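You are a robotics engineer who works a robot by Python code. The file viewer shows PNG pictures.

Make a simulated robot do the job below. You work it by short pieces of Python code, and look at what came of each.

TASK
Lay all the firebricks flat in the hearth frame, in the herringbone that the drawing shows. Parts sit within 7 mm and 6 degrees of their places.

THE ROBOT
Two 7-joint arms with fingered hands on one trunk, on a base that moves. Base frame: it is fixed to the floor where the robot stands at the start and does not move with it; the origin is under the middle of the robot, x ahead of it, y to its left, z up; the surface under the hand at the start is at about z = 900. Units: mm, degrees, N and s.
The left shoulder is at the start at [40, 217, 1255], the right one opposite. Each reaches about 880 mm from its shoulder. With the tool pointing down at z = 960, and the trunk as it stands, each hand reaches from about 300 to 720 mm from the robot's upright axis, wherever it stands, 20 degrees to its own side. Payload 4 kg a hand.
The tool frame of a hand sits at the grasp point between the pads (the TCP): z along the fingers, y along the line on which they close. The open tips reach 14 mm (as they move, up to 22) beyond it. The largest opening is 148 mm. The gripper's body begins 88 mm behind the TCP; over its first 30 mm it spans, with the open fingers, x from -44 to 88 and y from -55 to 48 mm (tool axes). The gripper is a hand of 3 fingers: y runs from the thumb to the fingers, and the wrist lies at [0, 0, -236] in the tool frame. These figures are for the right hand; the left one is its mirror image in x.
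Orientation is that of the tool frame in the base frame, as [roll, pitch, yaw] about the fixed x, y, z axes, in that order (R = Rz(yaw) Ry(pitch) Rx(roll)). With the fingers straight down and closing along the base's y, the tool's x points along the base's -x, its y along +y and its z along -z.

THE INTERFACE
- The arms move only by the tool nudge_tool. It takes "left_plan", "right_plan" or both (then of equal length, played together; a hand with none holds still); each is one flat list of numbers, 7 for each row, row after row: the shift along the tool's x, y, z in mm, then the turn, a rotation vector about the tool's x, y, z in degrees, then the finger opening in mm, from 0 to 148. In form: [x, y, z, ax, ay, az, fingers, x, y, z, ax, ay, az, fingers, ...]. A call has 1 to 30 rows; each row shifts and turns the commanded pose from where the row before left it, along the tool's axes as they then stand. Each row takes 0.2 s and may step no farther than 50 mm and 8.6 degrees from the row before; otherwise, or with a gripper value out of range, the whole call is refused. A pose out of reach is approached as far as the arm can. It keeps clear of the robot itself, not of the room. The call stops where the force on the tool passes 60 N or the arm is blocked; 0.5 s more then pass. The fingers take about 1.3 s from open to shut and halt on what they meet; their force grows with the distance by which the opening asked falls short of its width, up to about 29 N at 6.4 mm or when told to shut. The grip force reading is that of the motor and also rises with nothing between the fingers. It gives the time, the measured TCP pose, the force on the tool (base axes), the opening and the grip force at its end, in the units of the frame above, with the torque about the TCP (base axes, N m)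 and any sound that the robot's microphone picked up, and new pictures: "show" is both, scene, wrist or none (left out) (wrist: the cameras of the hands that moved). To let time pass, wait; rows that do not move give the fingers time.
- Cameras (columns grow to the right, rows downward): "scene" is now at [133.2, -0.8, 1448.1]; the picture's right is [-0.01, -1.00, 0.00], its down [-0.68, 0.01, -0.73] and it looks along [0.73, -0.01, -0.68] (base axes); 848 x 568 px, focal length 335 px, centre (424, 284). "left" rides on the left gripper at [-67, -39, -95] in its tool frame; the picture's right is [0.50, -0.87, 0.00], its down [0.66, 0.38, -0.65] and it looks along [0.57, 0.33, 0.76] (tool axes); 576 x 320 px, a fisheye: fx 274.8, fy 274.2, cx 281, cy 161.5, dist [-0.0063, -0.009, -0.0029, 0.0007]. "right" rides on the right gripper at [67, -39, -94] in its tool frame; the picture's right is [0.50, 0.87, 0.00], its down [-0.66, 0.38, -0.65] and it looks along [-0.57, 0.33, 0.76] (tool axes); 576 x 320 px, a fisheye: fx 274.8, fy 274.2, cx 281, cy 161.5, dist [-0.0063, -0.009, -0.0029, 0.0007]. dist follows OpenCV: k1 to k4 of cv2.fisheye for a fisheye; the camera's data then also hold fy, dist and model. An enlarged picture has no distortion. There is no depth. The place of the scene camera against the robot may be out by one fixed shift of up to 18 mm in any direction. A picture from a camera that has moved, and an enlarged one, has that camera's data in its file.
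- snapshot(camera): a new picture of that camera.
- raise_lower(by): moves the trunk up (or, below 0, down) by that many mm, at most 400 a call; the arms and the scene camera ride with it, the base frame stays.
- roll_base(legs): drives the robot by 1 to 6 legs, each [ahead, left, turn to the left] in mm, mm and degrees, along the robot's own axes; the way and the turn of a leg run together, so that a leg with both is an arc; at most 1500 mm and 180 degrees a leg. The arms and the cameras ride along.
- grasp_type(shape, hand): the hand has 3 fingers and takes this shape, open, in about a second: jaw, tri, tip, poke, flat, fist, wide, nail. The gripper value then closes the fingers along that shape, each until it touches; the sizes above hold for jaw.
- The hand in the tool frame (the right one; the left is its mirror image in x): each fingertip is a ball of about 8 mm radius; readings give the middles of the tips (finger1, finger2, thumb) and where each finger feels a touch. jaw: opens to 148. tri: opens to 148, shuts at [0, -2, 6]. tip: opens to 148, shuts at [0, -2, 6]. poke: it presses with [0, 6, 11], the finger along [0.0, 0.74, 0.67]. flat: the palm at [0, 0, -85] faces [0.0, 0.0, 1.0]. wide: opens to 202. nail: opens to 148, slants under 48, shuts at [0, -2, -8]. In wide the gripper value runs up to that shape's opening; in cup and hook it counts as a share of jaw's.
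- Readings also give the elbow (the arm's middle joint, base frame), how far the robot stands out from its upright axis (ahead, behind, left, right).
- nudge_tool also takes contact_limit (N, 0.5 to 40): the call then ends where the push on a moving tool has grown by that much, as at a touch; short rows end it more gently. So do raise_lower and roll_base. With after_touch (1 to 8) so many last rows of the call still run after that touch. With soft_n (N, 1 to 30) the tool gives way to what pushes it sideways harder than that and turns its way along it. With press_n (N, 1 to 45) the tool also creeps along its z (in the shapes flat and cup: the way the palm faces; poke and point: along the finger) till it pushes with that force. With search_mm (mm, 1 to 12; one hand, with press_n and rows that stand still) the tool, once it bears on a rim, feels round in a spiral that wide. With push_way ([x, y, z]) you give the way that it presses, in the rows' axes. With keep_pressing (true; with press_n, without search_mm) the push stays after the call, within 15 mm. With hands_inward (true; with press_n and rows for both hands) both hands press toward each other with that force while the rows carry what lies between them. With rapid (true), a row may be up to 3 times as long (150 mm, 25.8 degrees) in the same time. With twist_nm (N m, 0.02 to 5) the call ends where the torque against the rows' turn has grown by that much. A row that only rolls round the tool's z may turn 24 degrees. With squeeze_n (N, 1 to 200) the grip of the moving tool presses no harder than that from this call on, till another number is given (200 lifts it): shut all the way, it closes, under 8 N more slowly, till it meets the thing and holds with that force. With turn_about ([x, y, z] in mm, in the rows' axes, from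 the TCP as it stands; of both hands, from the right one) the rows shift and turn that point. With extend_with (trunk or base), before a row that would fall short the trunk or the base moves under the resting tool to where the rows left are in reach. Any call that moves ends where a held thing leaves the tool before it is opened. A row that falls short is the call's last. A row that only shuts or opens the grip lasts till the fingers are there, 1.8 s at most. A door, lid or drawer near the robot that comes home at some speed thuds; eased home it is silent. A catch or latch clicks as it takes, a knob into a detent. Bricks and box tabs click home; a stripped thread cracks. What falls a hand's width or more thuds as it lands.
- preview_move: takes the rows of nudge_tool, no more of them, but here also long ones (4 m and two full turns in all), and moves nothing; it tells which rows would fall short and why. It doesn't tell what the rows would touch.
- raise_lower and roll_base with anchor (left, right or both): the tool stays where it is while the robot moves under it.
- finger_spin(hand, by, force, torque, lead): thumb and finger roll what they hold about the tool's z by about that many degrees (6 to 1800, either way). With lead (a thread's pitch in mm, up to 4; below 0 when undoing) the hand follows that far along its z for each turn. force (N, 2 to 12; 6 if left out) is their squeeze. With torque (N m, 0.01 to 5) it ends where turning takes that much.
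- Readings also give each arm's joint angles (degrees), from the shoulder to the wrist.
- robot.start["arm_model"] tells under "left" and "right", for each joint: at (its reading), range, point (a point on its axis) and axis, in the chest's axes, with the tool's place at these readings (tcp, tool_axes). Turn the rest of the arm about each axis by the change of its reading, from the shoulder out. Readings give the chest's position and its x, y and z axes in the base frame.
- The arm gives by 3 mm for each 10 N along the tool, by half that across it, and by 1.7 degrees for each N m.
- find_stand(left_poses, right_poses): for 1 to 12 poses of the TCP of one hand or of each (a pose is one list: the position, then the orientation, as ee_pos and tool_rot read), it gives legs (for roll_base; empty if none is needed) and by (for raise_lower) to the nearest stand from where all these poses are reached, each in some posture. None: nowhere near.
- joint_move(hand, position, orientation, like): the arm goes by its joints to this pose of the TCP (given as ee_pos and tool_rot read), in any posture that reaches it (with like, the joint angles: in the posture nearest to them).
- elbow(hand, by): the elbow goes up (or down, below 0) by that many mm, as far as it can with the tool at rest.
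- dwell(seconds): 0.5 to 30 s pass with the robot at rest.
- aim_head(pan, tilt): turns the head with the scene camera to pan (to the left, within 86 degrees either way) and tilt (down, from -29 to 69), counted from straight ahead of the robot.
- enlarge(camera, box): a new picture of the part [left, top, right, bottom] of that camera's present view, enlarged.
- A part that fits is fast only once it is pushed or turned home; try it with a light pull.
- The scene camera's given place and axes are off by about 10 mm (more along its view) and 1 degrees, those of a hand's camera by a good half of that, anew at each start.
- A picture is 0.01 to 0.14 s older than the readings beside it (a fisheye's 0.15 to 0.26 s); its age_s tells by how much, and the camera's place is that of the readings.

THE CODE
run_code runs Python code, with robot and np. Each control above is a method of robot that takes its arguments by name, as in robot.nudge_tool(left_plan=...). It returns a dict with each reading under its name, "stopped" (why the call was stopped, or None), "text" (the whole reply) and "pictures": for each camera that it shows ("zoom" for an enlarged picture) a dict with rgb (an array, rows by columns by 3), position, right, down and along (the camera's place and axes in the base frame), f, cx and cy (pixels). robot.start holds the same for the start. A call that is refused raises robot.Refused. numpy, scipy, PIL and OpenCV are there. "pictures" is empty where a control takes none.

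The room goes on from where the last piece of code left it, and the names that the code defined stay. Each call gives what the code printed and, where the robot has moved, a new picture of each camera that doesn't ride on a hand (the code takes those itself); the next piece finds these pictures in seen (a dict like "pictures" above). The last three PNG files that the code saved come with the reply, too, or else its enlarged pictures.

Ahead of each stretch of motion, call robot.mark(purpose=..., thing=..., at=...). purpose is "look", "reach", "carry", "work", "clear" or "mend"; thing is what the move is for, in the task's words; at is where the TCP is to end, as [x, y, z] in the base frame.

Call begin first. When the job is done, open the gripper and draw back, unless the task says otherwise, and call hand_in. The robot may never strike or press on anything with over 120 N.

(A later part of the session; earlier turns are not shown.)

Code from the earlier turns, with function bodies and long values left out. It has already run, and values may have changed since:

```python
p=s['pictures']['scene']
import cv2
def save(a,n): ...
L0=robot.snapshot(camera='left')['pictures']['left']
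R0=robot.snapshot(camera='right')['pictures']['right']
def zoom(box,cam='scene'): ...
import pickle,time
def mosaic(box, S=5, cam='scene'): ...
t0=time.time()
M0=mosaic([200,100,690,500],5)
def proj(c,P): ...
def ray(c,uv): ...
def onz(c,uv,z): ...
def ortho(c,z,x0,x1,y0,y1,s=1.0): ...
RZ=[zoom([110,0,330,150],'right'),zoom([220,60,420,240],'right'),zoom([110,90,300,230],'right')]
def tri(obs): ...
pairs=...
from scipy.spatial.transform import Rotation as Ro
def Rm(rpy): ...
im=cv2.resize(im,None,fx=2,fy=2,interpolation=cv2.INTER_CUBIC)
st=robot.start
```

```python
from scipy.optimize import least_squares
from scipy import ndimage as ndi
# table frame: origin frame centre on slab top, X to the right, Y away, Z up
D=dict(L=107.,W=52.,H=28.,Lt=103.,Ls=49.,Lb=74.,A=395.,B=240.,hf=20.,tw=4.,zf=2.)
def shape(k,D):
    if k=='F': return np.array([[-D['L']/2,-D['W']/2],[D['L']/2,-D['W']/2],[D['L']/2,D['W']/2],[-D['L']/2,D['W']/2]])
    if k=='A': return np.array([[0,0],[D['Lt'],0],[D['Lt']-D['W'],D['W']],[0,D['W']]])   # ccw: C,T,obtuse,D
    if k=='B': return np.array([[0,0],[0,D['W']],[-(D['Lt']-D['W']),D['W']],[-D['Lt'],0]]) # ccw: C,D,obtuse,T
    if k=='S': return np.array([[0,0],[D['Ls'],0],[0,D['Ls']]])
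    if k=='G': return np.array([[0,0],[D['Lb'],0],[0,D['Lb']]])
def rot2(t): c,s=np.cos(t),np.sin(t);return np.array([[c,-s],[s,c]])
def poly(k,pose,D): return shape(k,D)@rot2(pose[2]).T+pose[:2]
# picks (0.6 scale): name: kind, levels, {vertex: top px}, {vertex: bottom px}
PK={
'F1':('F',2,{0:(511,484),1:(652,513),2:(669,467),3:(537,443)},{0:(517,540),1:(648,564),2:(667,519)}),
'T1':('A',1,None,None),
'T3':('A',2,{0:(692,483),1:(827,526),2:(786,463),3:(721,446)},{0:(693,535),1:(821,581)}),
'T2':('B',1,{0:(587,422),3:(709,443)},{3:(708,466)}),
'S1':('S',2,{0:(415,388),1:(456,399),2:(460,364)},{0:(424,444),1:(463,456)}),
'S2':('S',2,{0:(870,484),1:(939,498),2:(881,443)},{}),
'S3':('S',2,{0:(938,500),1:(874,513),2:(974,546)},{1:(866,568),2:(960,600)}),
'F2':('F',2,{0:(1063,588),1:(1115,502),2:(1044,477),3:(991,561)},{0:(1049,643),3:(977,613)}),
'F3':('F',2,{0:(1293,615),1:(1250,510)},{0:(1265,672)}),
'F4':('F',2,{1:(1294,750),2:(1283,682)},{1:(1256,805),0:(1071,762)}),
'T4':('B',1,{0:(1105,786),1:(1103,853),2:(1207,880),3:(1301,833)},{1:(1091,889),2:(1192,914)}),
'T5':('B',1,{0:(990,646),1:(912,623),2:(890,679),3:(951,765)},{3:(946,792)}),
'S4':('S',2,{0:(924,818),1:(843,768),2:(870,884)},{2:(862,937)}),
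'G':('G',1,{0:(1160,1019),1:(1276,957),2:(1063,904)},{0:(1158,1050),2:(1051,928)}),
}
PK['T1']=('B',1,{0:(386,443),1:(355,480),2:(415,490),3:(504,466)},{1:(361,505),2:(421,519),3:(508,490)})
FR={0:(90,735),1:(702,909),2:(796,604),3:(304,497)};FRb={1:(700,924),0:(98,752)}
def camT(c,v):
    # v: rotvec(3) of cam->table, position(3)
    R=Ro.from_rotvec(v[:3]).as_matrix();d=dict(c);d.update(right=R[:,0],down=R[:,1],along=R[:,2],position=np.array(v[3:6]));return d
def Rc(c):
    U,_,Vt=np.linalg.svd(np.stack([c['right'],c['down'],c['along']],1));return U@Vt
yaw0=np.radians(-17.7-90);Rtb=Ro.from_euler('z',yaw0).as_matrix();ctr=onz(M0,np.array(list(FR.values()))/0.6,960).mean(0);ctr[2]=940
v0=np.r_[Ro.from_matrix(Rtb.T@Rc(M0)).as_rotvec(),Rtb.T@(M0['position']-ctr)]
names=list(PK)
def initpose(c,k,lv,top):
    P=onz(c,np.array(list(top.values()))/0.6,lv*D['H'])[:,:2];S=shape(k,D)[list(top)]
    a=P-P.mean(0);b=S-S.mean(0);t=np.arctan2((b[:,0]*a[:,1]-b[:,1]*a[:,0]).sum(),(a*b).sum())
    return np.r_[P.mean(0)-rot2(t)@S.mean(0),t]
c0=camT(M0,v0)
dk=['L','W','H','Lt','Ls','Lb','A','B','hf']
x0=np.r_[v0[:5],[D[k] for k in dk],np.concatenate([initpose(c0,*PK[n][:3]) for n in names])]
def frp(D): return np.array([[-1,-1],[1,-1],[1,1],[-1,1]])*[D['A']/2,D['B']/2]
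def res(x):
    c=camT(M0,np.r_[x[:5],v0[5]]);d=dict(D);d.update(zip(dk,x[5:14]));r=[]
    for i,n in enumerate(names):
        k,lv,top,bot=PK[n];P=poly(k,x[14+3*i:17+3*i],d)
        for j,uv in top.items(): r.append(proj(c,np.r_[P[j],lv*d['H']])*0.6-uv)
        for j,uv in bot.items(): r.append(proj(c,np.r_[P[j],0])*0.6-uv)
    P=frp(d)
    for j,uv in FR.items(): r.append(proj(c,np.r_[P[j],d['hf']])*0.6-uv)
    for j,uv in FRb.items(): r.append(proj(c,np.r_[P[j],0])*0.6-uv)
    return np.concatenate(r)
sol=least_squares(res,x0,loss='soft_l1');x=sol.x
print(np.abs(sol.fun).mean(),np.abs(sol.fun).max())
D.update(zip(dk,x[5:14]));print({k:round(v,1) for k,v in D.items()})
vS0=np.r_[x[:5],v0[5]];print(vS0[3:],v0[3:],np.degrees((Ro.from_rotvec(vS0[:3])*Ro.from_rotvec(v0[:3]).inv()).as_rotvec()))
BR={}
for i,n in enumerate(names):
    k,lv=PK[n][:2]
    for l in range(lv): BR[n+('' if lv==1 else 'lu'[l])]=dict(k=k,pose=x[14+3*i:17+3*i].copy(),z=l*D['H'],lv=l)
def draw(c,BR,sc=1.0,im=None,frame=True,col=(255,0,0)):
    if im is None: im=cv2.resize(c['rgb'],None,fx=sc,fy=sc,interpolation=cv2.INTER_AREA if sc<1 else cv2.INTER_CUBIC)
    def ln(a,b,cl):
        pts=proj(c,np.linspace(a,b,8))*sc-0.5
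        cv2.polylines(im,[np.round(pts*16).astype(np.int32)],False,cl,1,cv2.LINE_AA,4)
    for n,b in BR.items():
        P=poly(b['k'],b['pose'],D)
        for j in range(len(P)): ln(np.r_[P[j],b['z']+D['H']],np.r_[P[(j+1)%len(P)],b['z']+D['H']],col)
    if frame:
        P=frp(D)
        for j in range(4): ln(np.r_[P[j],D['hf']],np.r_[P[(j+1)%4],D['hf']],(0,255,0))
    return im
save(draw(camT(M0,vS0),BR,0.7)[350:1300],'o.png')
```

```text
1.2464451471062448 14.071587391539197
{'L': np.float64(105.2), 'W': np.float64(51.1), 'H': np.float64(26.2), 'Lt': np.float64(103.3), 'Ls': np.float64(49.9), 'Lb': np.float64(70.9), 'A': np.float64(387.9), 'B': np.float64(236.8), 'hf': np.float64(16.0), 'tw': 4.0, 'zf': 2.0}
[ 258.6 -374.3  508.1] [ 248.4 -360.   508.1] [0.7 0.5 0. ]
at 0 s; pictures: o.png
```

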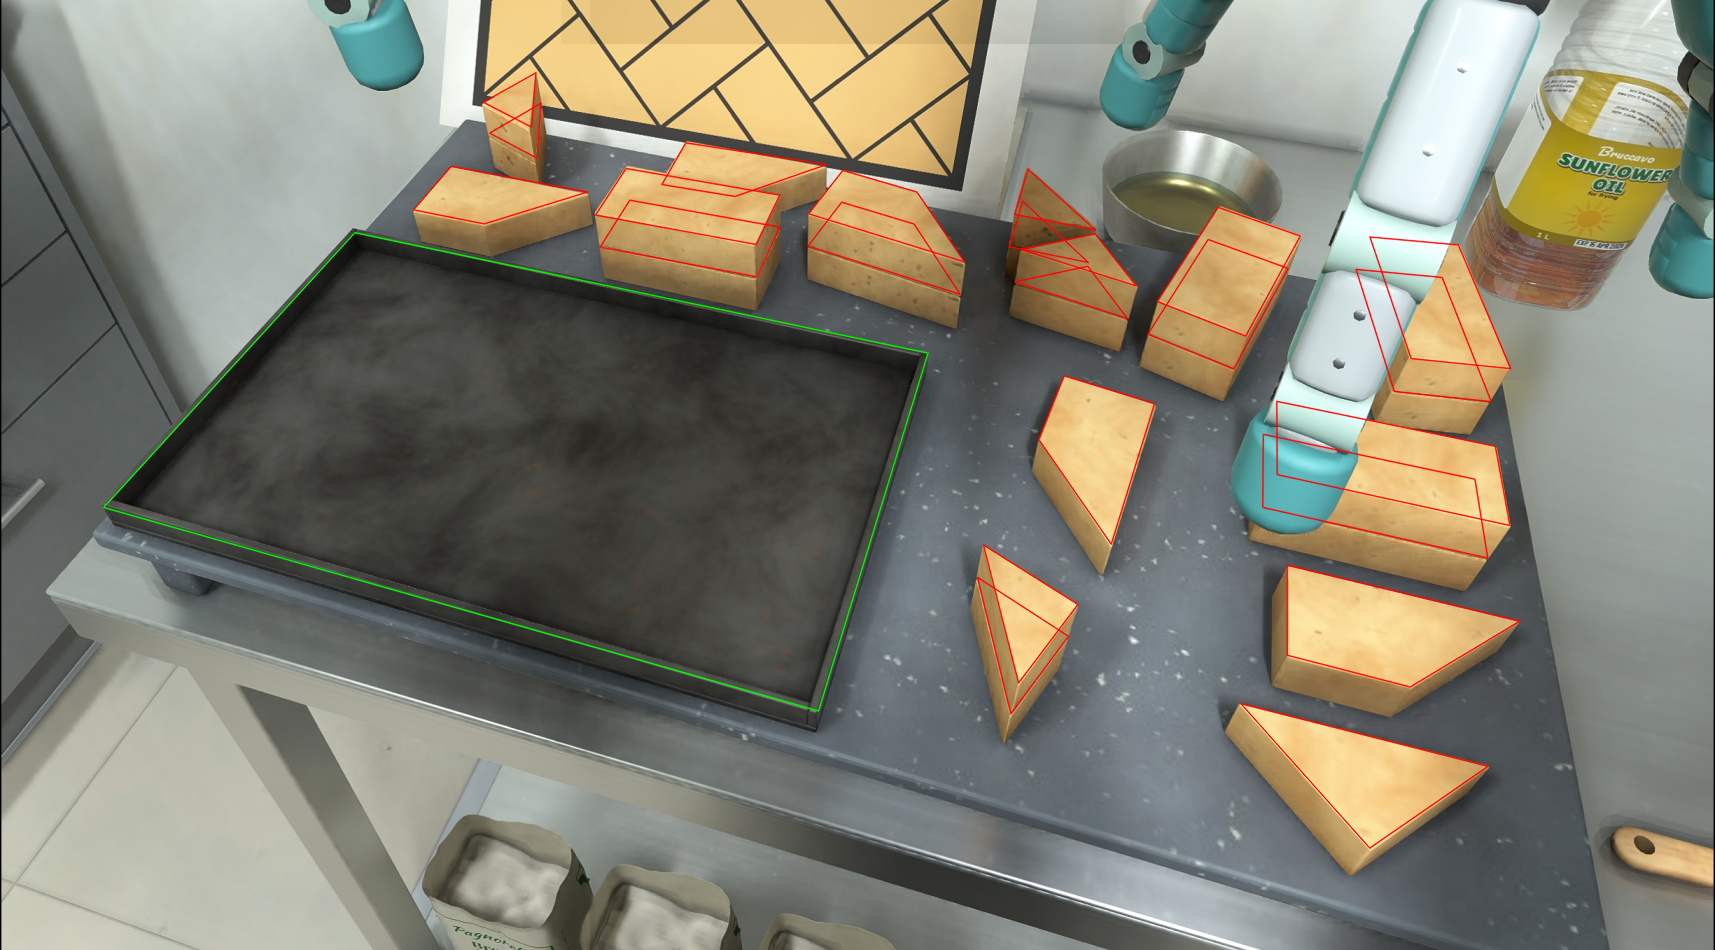

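```python
def prisms(BR):
    return [(n,poly(b['k'],b['pose'],D),b['z'],b['z']+D['H']) for n,b in BR.items()]
def occluded(C,P,prs,shrink=0.3):
    # segment from P (n,3) to camera C hits any prism
    occ=np.zeros(len(P),bool);d=C-P
    for n,Q,z0,z1 in prs:
        e=np.roll(Q,-1,0)-Q;nn=np.stack([e[:,1],-e[:,0]],1);nn/=np.linalg.norm(nn,axis=1)[:,None]
        N=np.r_[np.c_[nn,np.zeros(len(nn))],[[0,0,1],[0,0,-1]]];o=np.r_[(nn*Q).sum(1),z1,-z0]-shrink
        den=d@N.T;num=o-P@N.T
        with np.errstate(divide='ignore',invalid='ignore'): t=num/den
        tin=np.where(den<0,t,-np.inf).max(1);tout=np.where(den>0,t,np.inf).min(1)
        occ|=(np.maximum(tin,0)<np.minimum(tout,1))
    return occ
def frame_prisms():
    a,b,t=D['A']/2,D['B']/2,D['tw']
    R=lambda x0,x1,y0,y1:np.array([[x0,y0],[x1,y0],[x1,y1],[x0,y1]])
    return [('fr',q,0,D['hf']) for q in(R(-a,a,-b,-b+t),R(-a,a,b-t,b),R(-a,-a+t,-b,b),R(a-t,a,-b,b))]
def verts(b,pose=None,d=None):
    d=d or D;P=poly(b['k'],b['pose'] if pose is None else pose,d);n=len(P);z=b['z'] if 'lv' not in b or b['lv'] is None else b['lv']*d['H']
    return np.r_[np.c_[P,np.full(n,z+d['H'])],np.c_[P,np.full(n,z)]]
def edges_of(V,C,covered=False,onbrick=False):
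    # V: top n then bottom n (ccw from above) -> list (i,j,type) type 's' silhouette, 'i' inner; oriented so that outward is to the right when seen from outside
    n=len(V)//2;up=V[0]-V[n];up=up/np.linalg.norm(up);fr=[]
    for i in range(n):
        e=V[(i+1)%n]-V[i];nn=np.cross(e,up);nn/=np.linalg.norm(nn);v=C-V[i];fr.append(nn@v/np.linalg.norm(v))
    E=[]
    for i in range(n):
        j=(i+1)%n
        if not covered:
            if fr[i]<=0: E.append((i,j,'s'))
            elif fr[i]>0.12: E.append((i,j,'i'))
        if fr[i]>0 and not onbrick: E.append((n+i,n+j,'b'))
        if (fr[i]>0)!=(fr[i-1]>0): E.append((i,n+i,'s'))
        elif fr[i]>0.12 and fr[i-1]>0.12: E.append((i,n+i,'i'))
    return E
def prep(c):
    if 'ch' not in c or c['ch'].get('id')!=id(c['rgb']):
        a=c['rgb'].astype(np.float32)
        a=cv2.GaussianBlur(a,(0,0),0.7)
        o=a[...,0]-a[...,2];l=a.mean(2)
        c['ch']=dict(id=id(c['rgb']),o=o,l=l,rb=(a[...,0]-a[...,2])/(a.sum(2)+30)*3)
    return c['ch']
def samp(im,uv): return ndi.map_coordinates(im,[uv[...,1]-0.5,uv[...,0]-0.5],order=1,mode='nearest')
def find_edges(c,V,E,prs,rng_mm=2.0,step=3.0,endm=3.0,usei=True):
    ch=prep(c);C=c['position'];out=[];cen=proj(c,V.mean(0));Hh,Ww=c['rgb'].shape[:2]
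    for i,j,ty in E:
        if ty=='i' and not usei: continue
        Ln=np.linalg.norm(V[j]-V[i]);m=max(int((Ln-2*endm)/step),2);ts=np.linspace(endm/Ln,1-endm/Ln,m)
        P=V[i]+ts[:,None]*(V[j]-V[i]);ok=~occluded(C,P,prs,-1.0) if prs else np.ones(m,bool)
        uv=proj(c,P);tv=proj(c,P+(V[j]-V[i])/Ln*0.5)-uv
        if np.linalg.norm(uv[-1]-uv[0])<3: continue
        tv/=np.linalg.norm(tv,axis=1)[:,None];nv=np.c_[tv[:,1],-tv[:,0]]
        if ((uv-cen)*nv).sum()<0: nv=-nv
        dep=np.linalg.norm(P-C,axis=1) if c.get('model')=='fisheye' else (P-C)@c['along']
        ppm=c['f']/dep.mean();r=max(rng_mm*ppm,2.5);ss=np.arange(-r-2,r+2.01,0.5)
        ok&=(uv[:,0]>r+3)&(uv[:,0]<Ww-r-3)&(uv[:,1]>r+3)&(uv[:,1]<Hh-r-3)
        if not ok.any(): continue
        al=np.linspace(-1,1,5)*min(step/2*ppm,4)
        G=uv[:,None,None,:]+ss[None,:,None,None]*nv[:,None,None,:]+al[None,None,:,None]*tv[:,None,None,:]
        po=samp(ch['o'],G).mean(2);pl=samp(ch['l'],G).mean(2);pr=samp(ch['rb'],G).mean(2)
        for q in np.where(ok)[0]:
            if ty=='i': g=np.abs(np.gradient(pl[q]));thr=1.0
            else: g=-np.gradient(po[q]);thr=2.5
            gw=g*np.exp(-0.5*(ss/(r*1.2))**2);gw[:4]=0;gw[-4:]=0;k=gw.argmax()
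            if g[k]<thr or k<=4 or k>=len(ss)-5: continue
            if pr[q,max(k-5,0)]<0.25: continue
            if ty=='i' and pr[q,min(k+5,len(ss)-1)]<0.25: continue
            den=g[k-1]-2*g[k]+g[k+1];dk_=0.5*(g[k-1]-g[k+1])/den if den<0 else 0
            s=ss[k]+np.clip(dk_,-1,1)*0.5
            clean=ty!='i' and pr[q,min(k+6,len(ss)-1)]<0.2
            w=(1.0 if clean else 0.4)*(0.7 if ty=='b' else 1)
            out.append((i,j,ts[q],*(uv[q]+s*nv[q]),*nv[q],w/ppm,{'s':0,'i':1,'b':2}[ty]))
    return np.array(out).reshape(-1,9)
def eres(c,V,O):
    if len(O)==0: return np.zeros(0)
    i=O[:,0].astype(int);j=O[:,1].astype(int);P=V[i]+O[:,2:3]*(V[j]-V[i])
    return ((proj(c,P)-O[:,3:5])*O[:,5:7]).sum(1)*O[:,7]
def status(n,BR):
    cov=n.endswith('l') and (n[:-1]+'u') in BR and BR[n[:-1]+'u'].get('lv')==1
    return cov,BR[n].get('lv')==1
def obs_brick(c,n,BR,rng,**kw):
    V=verts(BR[n]);cov,on=status(n,BR);prs=[q for q in prisms(BR) if q[0]!=n and q[0][:2]!=(n[:2] if BR[n].get('lv') is not None else n)]+frame_prisms()
    return find_edges(c,V,edges_of(V,c['position'],cov,on),prs,rng,**kw)
bn=list(BR);dk=['L','W','H','Lt','Ls','Lb']
for it,rng in enumerate([2.5,1.5,1.0]):
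    c=camT(M0,vS0);prep(M0);c['ch']=M0['ch']
    OB={n:obs_brick(c,n,BR,rng) for n in bn}
    x0=np.r_[vS0[:3],[D[k] for k in dk],np.concatenate([BR[n]['pose'] for n in bn])]
    def res(x):
        c=camT(M0,np.r_[x[:3],vS0[3:]]);d=dict(D);d.update(zip(dk,x[3:9]))
        r=[eres(c,verts(BR[n],x[9+3*i:12+3*i],d),OB[n]) for i,n in enumerate(bn)]
        for i,n in enumerate(bn):
            if n.endswith('u'): r.append((x[9+3*i:12+3*i]-x[6+3*i:9+3*i])*[.3,.3,15])
        r.append([(Ro.from_rotvec(x[:3])*Ro.from_rotvec(vS0[:3]).inv()).as_rotvec()[2]*1000])
        return np.concatenate(r)
    sol=least_squares(res,x0,loss='soft_l1',f_scale=0.2,x_scale='jac',max_nfev=30);x=sol.x
    vS0[:3]=x[:3];D.update(zip(dk,x[3:9]))
    for i,n in enumerate(bn): BR[n]['pose']=x[9+3*i:12+3*i].copy()
    print(len(sol.fun),np.median(np.abs(sol.fun)),{k:round(float(v),2) for k,v in D.items()})
for n in bn: print(n,BR[n]['pose'][:2],round(np.degrees(BR[n]['pose'][2]),1),len(OB[n]))
print(np.degrees((Ro.from_rotvec(vS0[:3])*Ro.from_rotvec(v0[:3]).inv()).as_rotvec()).round(3).tolist())
im=M0['rgb'].copy()
for n in bn:
    for o in OB[n]: cv2.circle(im,(int(o[3]),int(o[4])),2,[(255,0,0),(0,0,255),(0,255,0)][int(o[8])],-1)
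save(im[550:1800,500:2250],'o.png')
```

```text
1574 0.05877083198707216 {'L': 104.17, 'W': 51.25, 'H': 26.33, 'Lt': 102.78, 'Ls': 49.92, 'Lb': 71.95, 'A': 387.94, 'B': 236.77, 'hf': 15.98, 'tw': 4.0, 'zf': 2.0}
1505 0.05725821716684806 {'L': 104.26, 'W': 51.34, 'H': 26.36, 'Lt': 102.83, 'Ls': 49.88, 'Lb': 71.98, 'A': 387.94, 'B': 236.77, 'hf': 15.98, 'tw': 4.0, 'zf': 2.0}
1536 0.056704759567514154 {'L': 104.22, 'W': 51.32, 'H': 26.37, 'Lt': 102.8, 'Ls': 49.87, 'Lb': 71.97, 'A': 387.94, 'B': 236.77, 'hf': 15.98, 'tw': 4.0, 'zf': 2.0}
F1l [ 32.  154.4] 0.1 27
F1u [ 31.7 155. ] -0.3 91
T1 [-151.3  177.2] 179.7 115
T3l [106.2 165.9] -9.9 44
T3u [106.1 166.5] -9.6 96
T2 [ -7.5 252.2] -180.3 70
S1l [-143.4  215.8] -22.9 37
S1u [-143.7  216.7] -23.1 50
S2l [227.3 204.6] -0.2 7
S2u [227.4 205.7] -0.2 55
S3l [276.9 198.6] -144.9 33
S3u [277.  199.6] -144.8 61
F2l [357.2 191.7] 73.1 59
F2u [357.2 192.4] 73.0 74
F3l [468.1 197.9] 97.5 20
F3u [468.2 198.6] 97.9 64
F4l [434.3  64.5] -0.2 43
F4u [434.9  65.2] -0.1 63
T4 [394.2   7.9] 179.6 157
T5 [326.1  95.3] 82.1 118
S4l [297.7 -62.7] 157.5 52
S4u [297.8 -61.5] 157.5 66
G [ 425.1 -122.9] 45.9 106
[0.132, 0.204, 0.011]
at 0 s; pictures: o.png
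```

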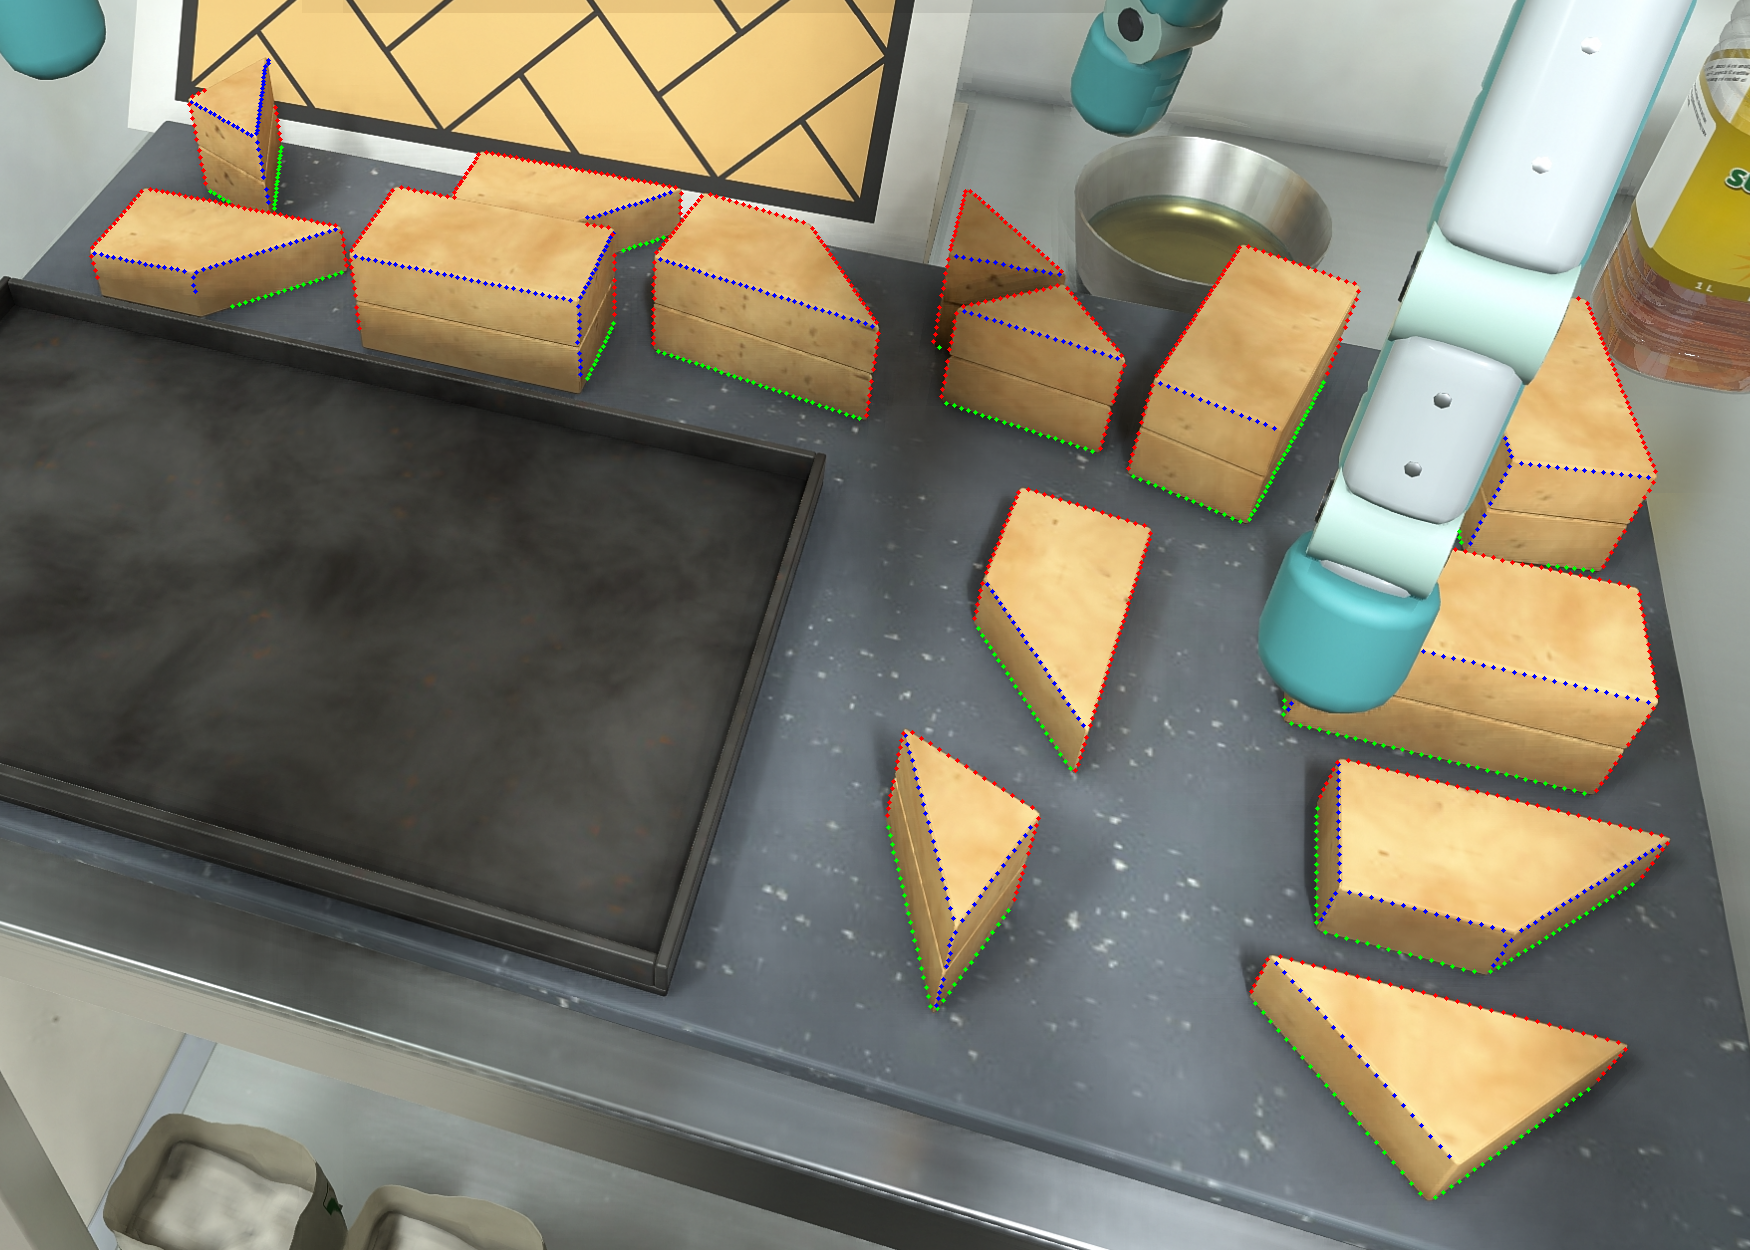

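```python
try:
    import matplotlib;matplotlib.use('Agg');import matplotlib.pyplot as plt;print('mpl')
except Exception as e: print(e)
cT=camT(M0,vS0)
def orthoT(c,z,x0,x1,y0,y1,s):
    X,Y=np.meshgrid(x0+(np.arange(int((x1-x0)*s))+.5)/s,y1-(np.arange(int((y1-y0)*s))+.5)/s)
    uv=proj(c,np.stack([X,Y,np.full_like(X,z)],-1)).astype(np.float32)-0.5
    return cv2.remap(c['rgb'],uv[...,0],uv[...,1],cv2.INTER_CUBIC)
tiles=[]
for (cx_,cy_) in[(-192,116),(192,116),(-192,-116),(192,-116)]:
    t=orthoT(cT,16,cx_-30,cx_+30,cy_-25,cy_+25,12)
    t=(np.clip(t/150.,0,1)**0.8*255).astype(np.uint8).copy()
    for gx in range(int(np.ceil((cx_-30)/10))*10,cx_+30,10):
        X=int((gx-cx_+30)*12);cv2.line(t,(X,0),(X,15),(255,255,0),1);cv2.putText(t,str(gx),(X-15,30),0,0.45,(255,255,0))
    for gy in range(int(np.ceil((cy_-25)/10))*10,cy_+25,10):
        Y=int((cy_+25-gy)*12);cv2.line(t,(0,Y),(15,Y),(255,255,0),1);cv2.putText(t,str(gy),(18,Y+4),0,0.45,(255,255,0))
    tiles.append(t)
save(np.vstack([np.hstack(tiles[:2]),np.hstack(tiles[2:])]),'o.png')
```

```text
No module named 'matplotlib'
at 0 s; pictures: o.png
```

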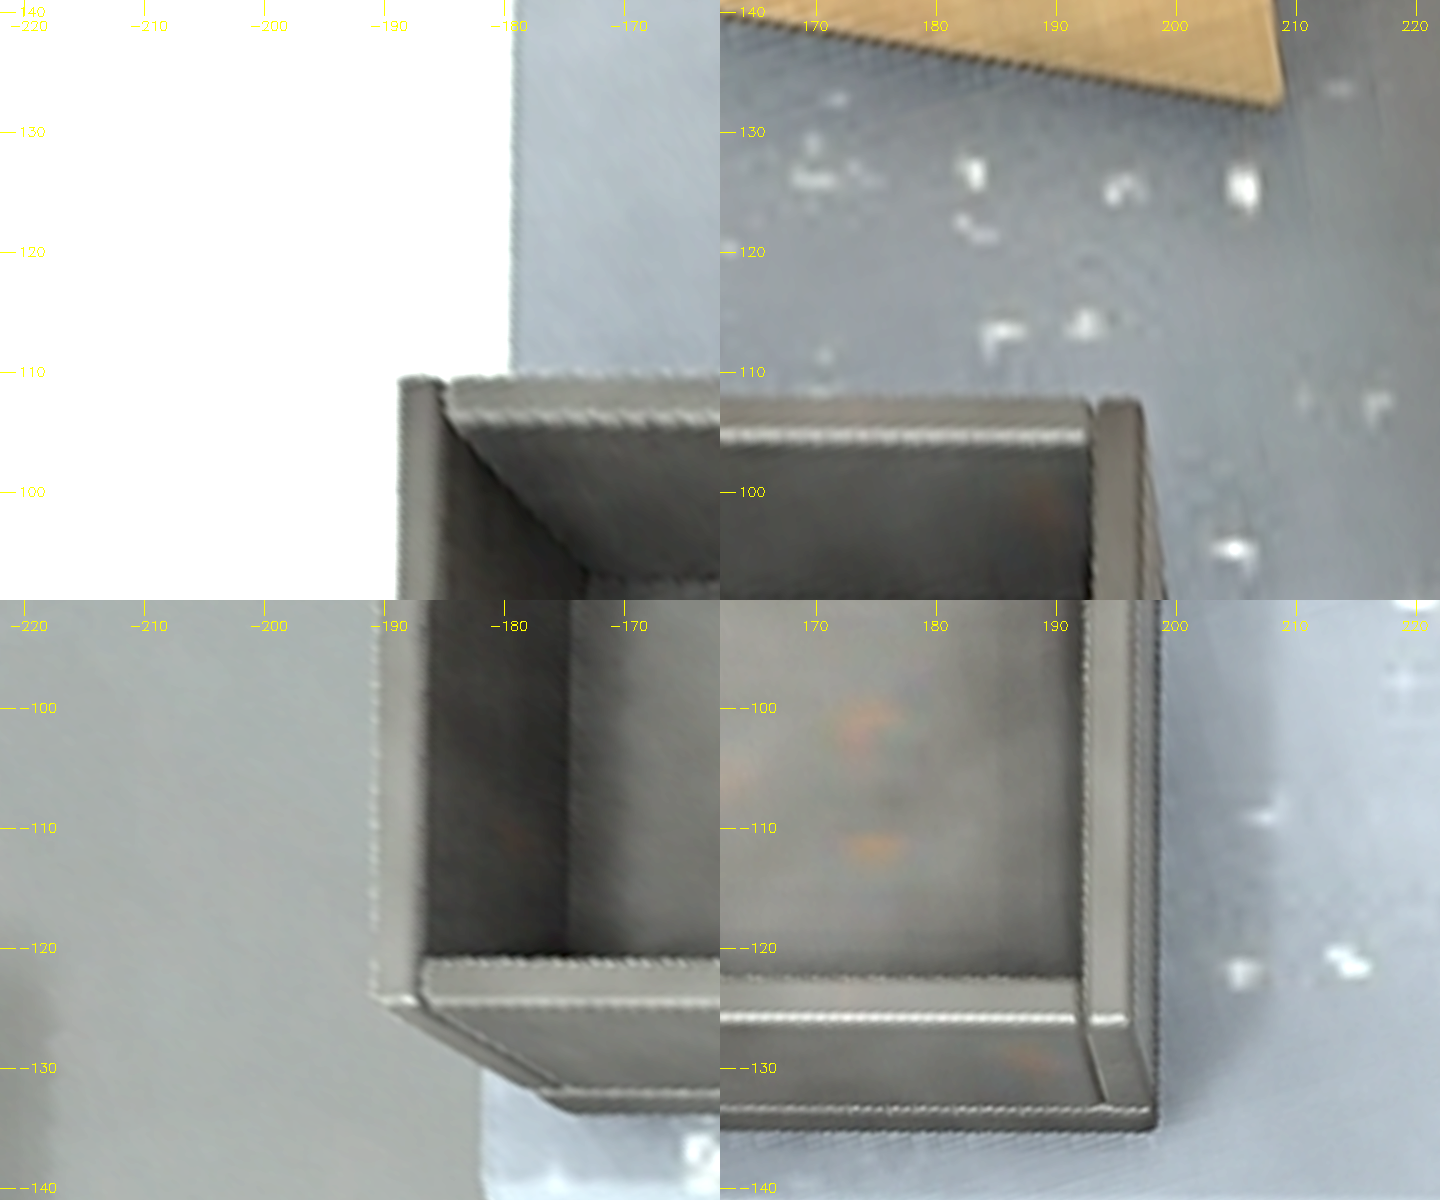

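```python
a=zoom([290,0,440,120],'left');b=zoom([260,0,480,110],'right');c_=zoom([250,380,620,568])
for q in(a,b): print({k:v for k,v in q.items() if k!='rgb'})
def circ(c,cen,r,z,im,col):
    t=np.linspace(0,2*np.pi,200);P=np.c_[cen[0]+r*np.cos(t),cen[1]+r*np.sin(t),np.full(200,z)]
    uv=proj(c,P);ok=((P-c['position'])@c['along'])>50
    for u in uv[ok]:
        if abs(u).max()<5000: cv2.circle(im,(int(u[0]),int(u[1])),1,col,-1)
ims=[]
for q in(a,b):
    im=q['rgb'].copy()
    for z,col in((0,(255,0,0)),(150,(0,255,0)),(300,(0,0,255))): circ(q,(4,0),276,z,im,col)
    ims.append(im)
save(np.hstack(ims),'o.png');save(c_['rgb'],'m.png')
```

```text
{'position': array([ 476.2,  155.7, 1363.3]), 'right': array([-0.5, -0.9,  0. ]), 'down': array([-0.7,  0.4,  0.7]), 'along': array([-0.6,  0.3, -0.8]), 'f': 779.4, 'cx': -25.8, 'cy': 653.4, 'age_s': 0.252}
{'position': array([ 288.4, -181.8, 1340.4]), 'right': array([-0.5,  0.9,  0. ]), 'down': array([0.7, 0.4, 0.7]), 'along': array([ 0.6,  0.3, -0.8]), 'f': 494.2, 'cx': 43.0, 'cy': 551.6, 'age_s': 0.197}
at 0 s; pictures: o.png, m.png
```

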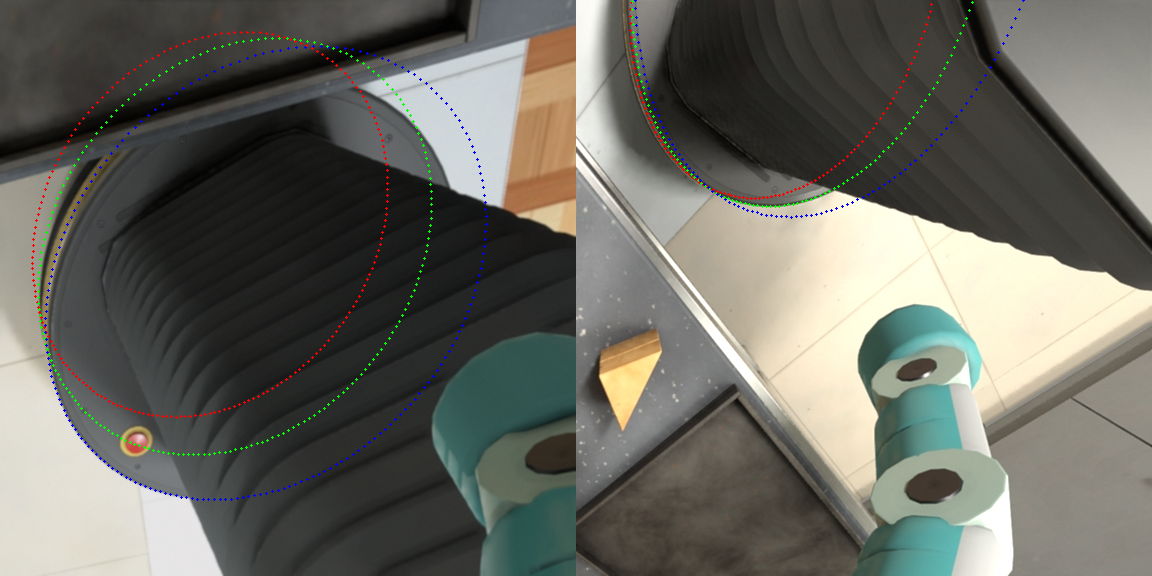

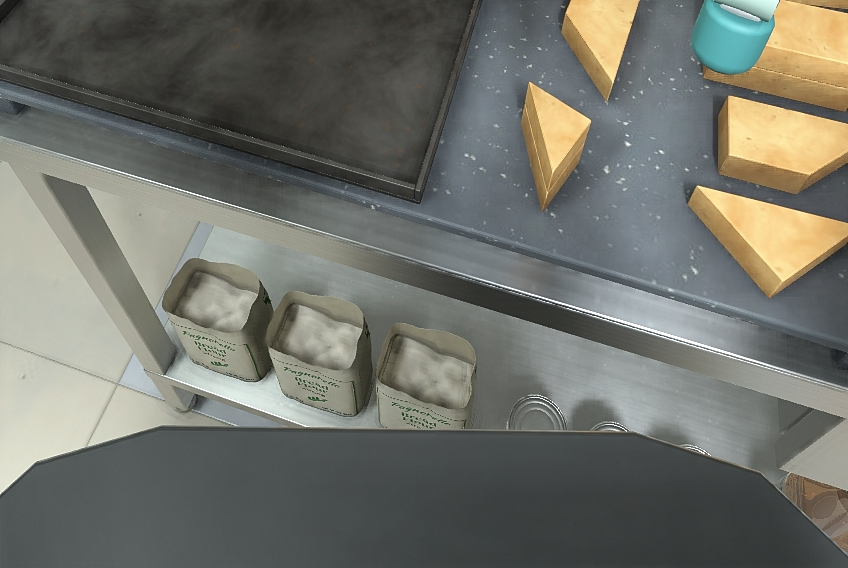

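```python
print(onz(cT,np.array([40,806])/0.6,-40),onz(cT,np.array([1300,1185])/0.6,-40),onz(cT,np.array([80,760])/0.6,0),onz(cT,np.array([1383,1147])/0.6,0),onz(cT,np.array([397,403])/0.6,0))
for z in(-700,-740,-780): print(z,onz(camT(c_,vS0),[146,372],z),onz(camT(c_,vS0),[285,425],z))
print('leg top',onz(camT(c_,vS0),[43,172],-90))
tipsT=[];ims=[]
for h in('left','right'):
    R=Rm(st[h+'_tool_rot'])
    for t in st[h+'_fingertips']:
        P=np.array(st[h+'_ee_pos'])+R@np.array(t);uv=proj(p,P)+[8,-20]
        q=zoom([uv[0]-45,uv[1]-30,uv[0]+45,uv[1]+30]);tipsT.append((h,t,P,q))
        im=q['rgb'].copy();u=proj(q,P);cv2.circle(im,(int(u[0]),int(u[1])),int(8*q['f']/((P-q['position'])@q['along'])),(255,0,0),1)
        ims.append(im[:,140:708])
save(np.vstack([np.hstack(ims[:3]),np.hstack(ims[3:])]),'o.png')
```

```text
[-228.9 -152.7  -40. ] [ 500.9 -147.5  -40. ] [-193.9 -135.2    0. ] [ 521.2 -136.5    0. ] [-194.1  262.3   -0. ]
-700 [-190.9 -139.5 -700. ] [  22.6 -141.1 -700. ]
-740 [-205.8 -131.8 -740. ] [  14.8 -133.4 -740. ]
-780 [-220.7 -124.  -780. ] [   6.9 -125.7 -780. ]
leg top [-126.8 -149.6  -90. ]
at 0 s; pictures: o.png
```

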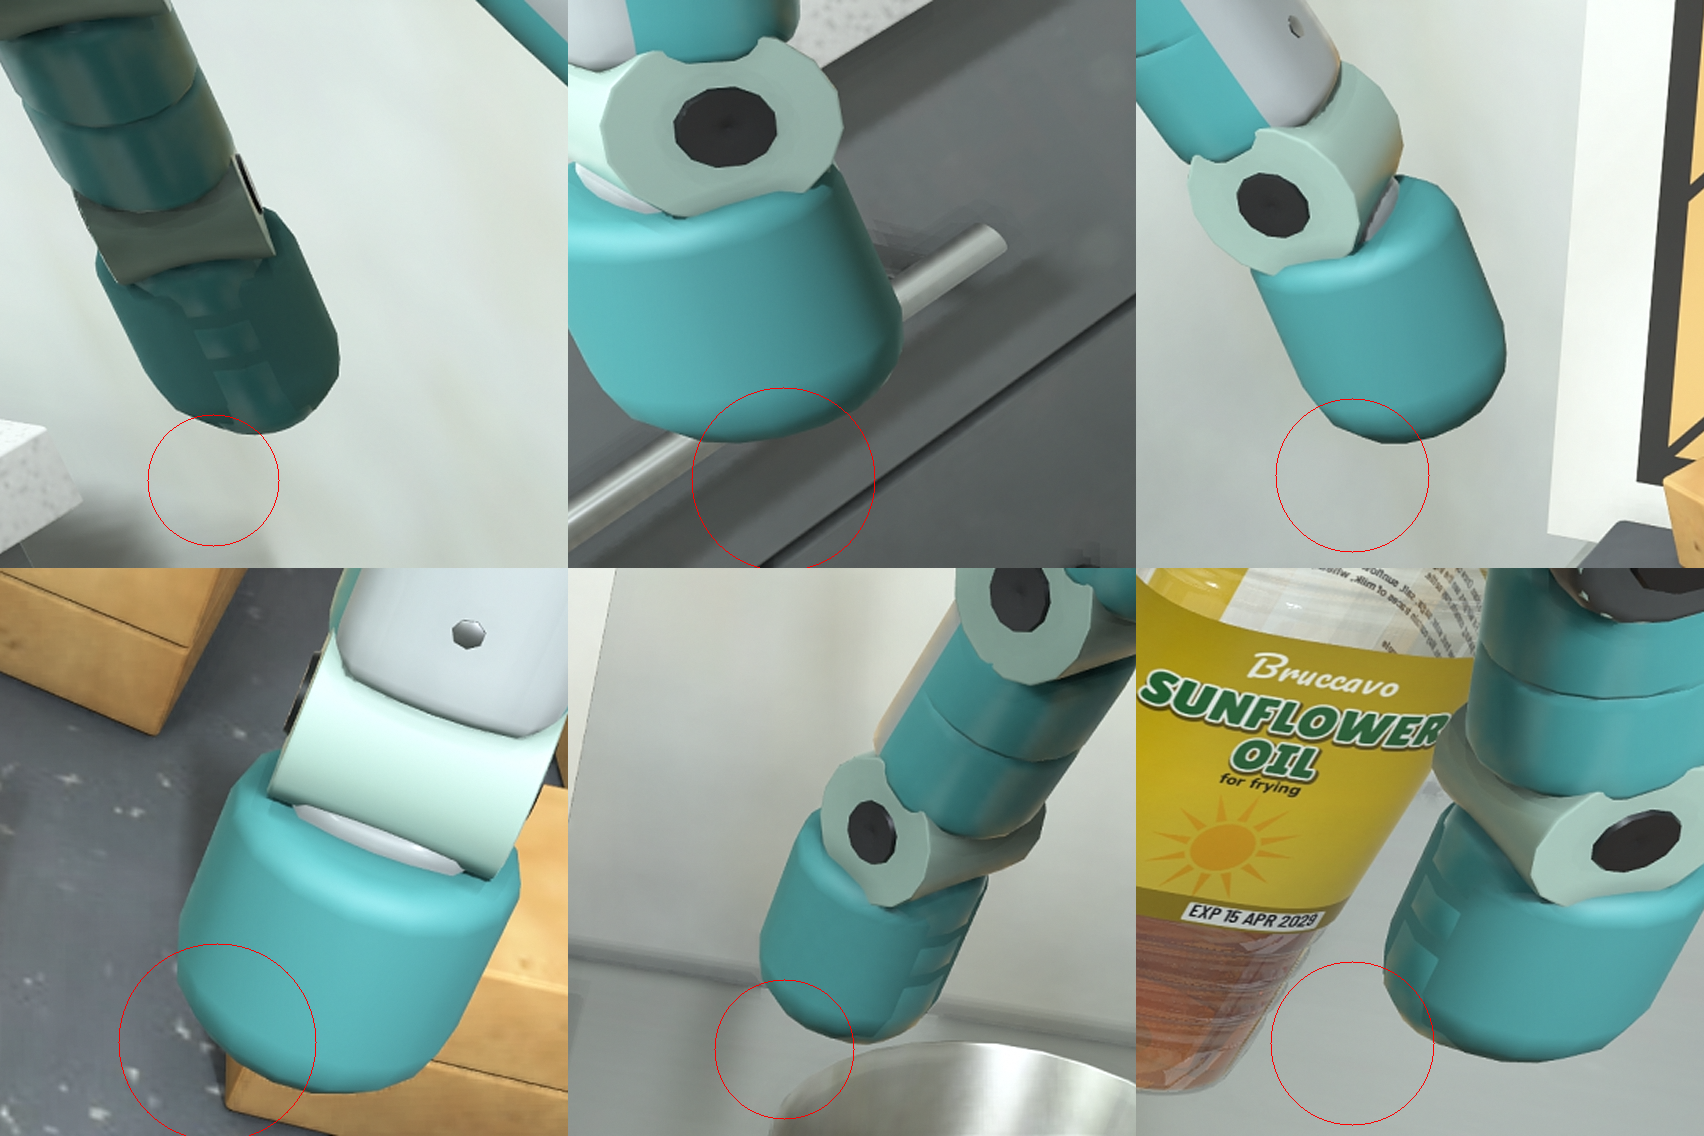

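```python
np.set_printoptions(precision=2,suppress=True,linewidth=170)
def tip_planes(q,uv0,axis2d,amax=100,rmax=26):
    # outline of the teal cap: support lines; returns rays (camera axes) of the outline
    a=cv2.GaussianBlur(q['rgb'].astype(np.float32),(0,0),1.0)
    m=((a[...,1]-a[...,0])/(a[...,1]+a[...,0]+10)>0.09)&((a[...,2]-a[...,0])/(a[...,2]+a[...,0]+10)>0.07)
    m=cv2.morphologyEx(m.astype(np.uint8),cv2.MORPH_OPEN,np.ones((5,5),np.uint8))
    lab,n=ndi.label(m);l=lab[int(uv0[1]),int(uv0[0])]
    if l==0: return None,None
    cs,_=cv2.findContours((lab==l).astype(np.uint8),cv2.RETR_EXTERNAL,cv2.CHAIN_APPROX_NONE)
    pts=max(cs,key=len)[:,0,:].astype(float)+0.5
    pts=pts[np.linalg.norm(pts-uv0,axis=1)<rmax]
    out=[];used=[]
    a0=np.arctan2(axis2d[1],axis2d[0])
    for t in np.radians(np.arange(-amax,amax+1,10)):
        n2=np.array([np.cos(a0+t),np.sin(a0+t)]);k=(pts@n2).argmax();P=pts[k];tt=np.array([-n2[1],n2[0]])
        f=lambda u:np.array([(u[0]-q['cx'])/q['f'],(u[1]-q['cy'])/q['f'],1])
        N=np.cross(f(P),f(P+tt*10));N/=np.linalg.norm(N)
        if N@f(P+n2*10)<0:N=-N
        out.append(N);used.append(P)
    return np.array(out),np.array(used)
cen=[(235,350),(170,320),(245,340),(345,400),(295,375),(385,400)]
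TP=[];ims=[]
for (h,t,P,q),c0_ in zip(tipsT,cen):
    uv0=np.array(c0_)+[140,0];R=Rm(st[h+'_tool_rot']);ax=proj(q,P+R[:,2])-proj(q,P)
    ppm=q['f']/((P-q['position'])@q['along'])
    N,U=tip_planes(q,uv0,ax,70,17*ppm);im=q['rgb'].copy()
    for u in U: cv2.circle(im,(int(u[0]),int(u[1])),3,(255,0,0),-1)
    ims.append(cv2.resize(im,None,fx=.5,fy=.5));TP.append(('scene',h,np.array(t),N,q))
hp={'right':[(0,(425,60),(0.0,-1)),(1,(272,233),(0,-1)),(2,(115,72),(0.3,-1))],'left':[(0,(447,90),(-.2,-1)),(1,(281,258),(0,-1)),(2,(115,88),(.3,-1))]}
for h,c_h in(('right',R0),('left',L0)):
    R=Rm(st[h+'_tool_rot'])
    for t in st[h+'_fingertips']:
        P=np.array(st[h+'_ee_pos'])+R@np.array(t);uv=proj(c_h,P)
        k=np.argmin([np.linalg.norm(uv-np.array(e[1])) for e in hp[h]]);u=np.array(hp[h][k][1],float)
        q=zoom([u[0]-45,u[1]-45,u[0]+45,u[1]+45],h)
        uv0=proj(q,q['position']+100*ray(c_h,u));ax=proj(q,P+R[:,2])-proj(q,P)
        ppm=q['f']/((P-q['position'])@q['along'])
        N,U=tip_planes(q,uv0,ax,70,19*ppm);im=q['rgb'].copy()
        if N is not None:
            for u_ in U: cv2.circle(im,(int(u_[0]),int(u_[1])),3,(255,0,0),-1)
            TP.append((h,h,np.array(t),N,q))
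        u_=proj(q,P);cv2.circle(im,(int(u_[0]),int(u_[1])),int(8*ppm),(255,255,0),1)
        ims.append(cv2.resize(im,(424,424)))
save(np.vstack([np.hstack(ims[i:i+3]) for i in range(0,12,3)]),'o.png')
```

```text
at 0 s; pictures: o.png
```

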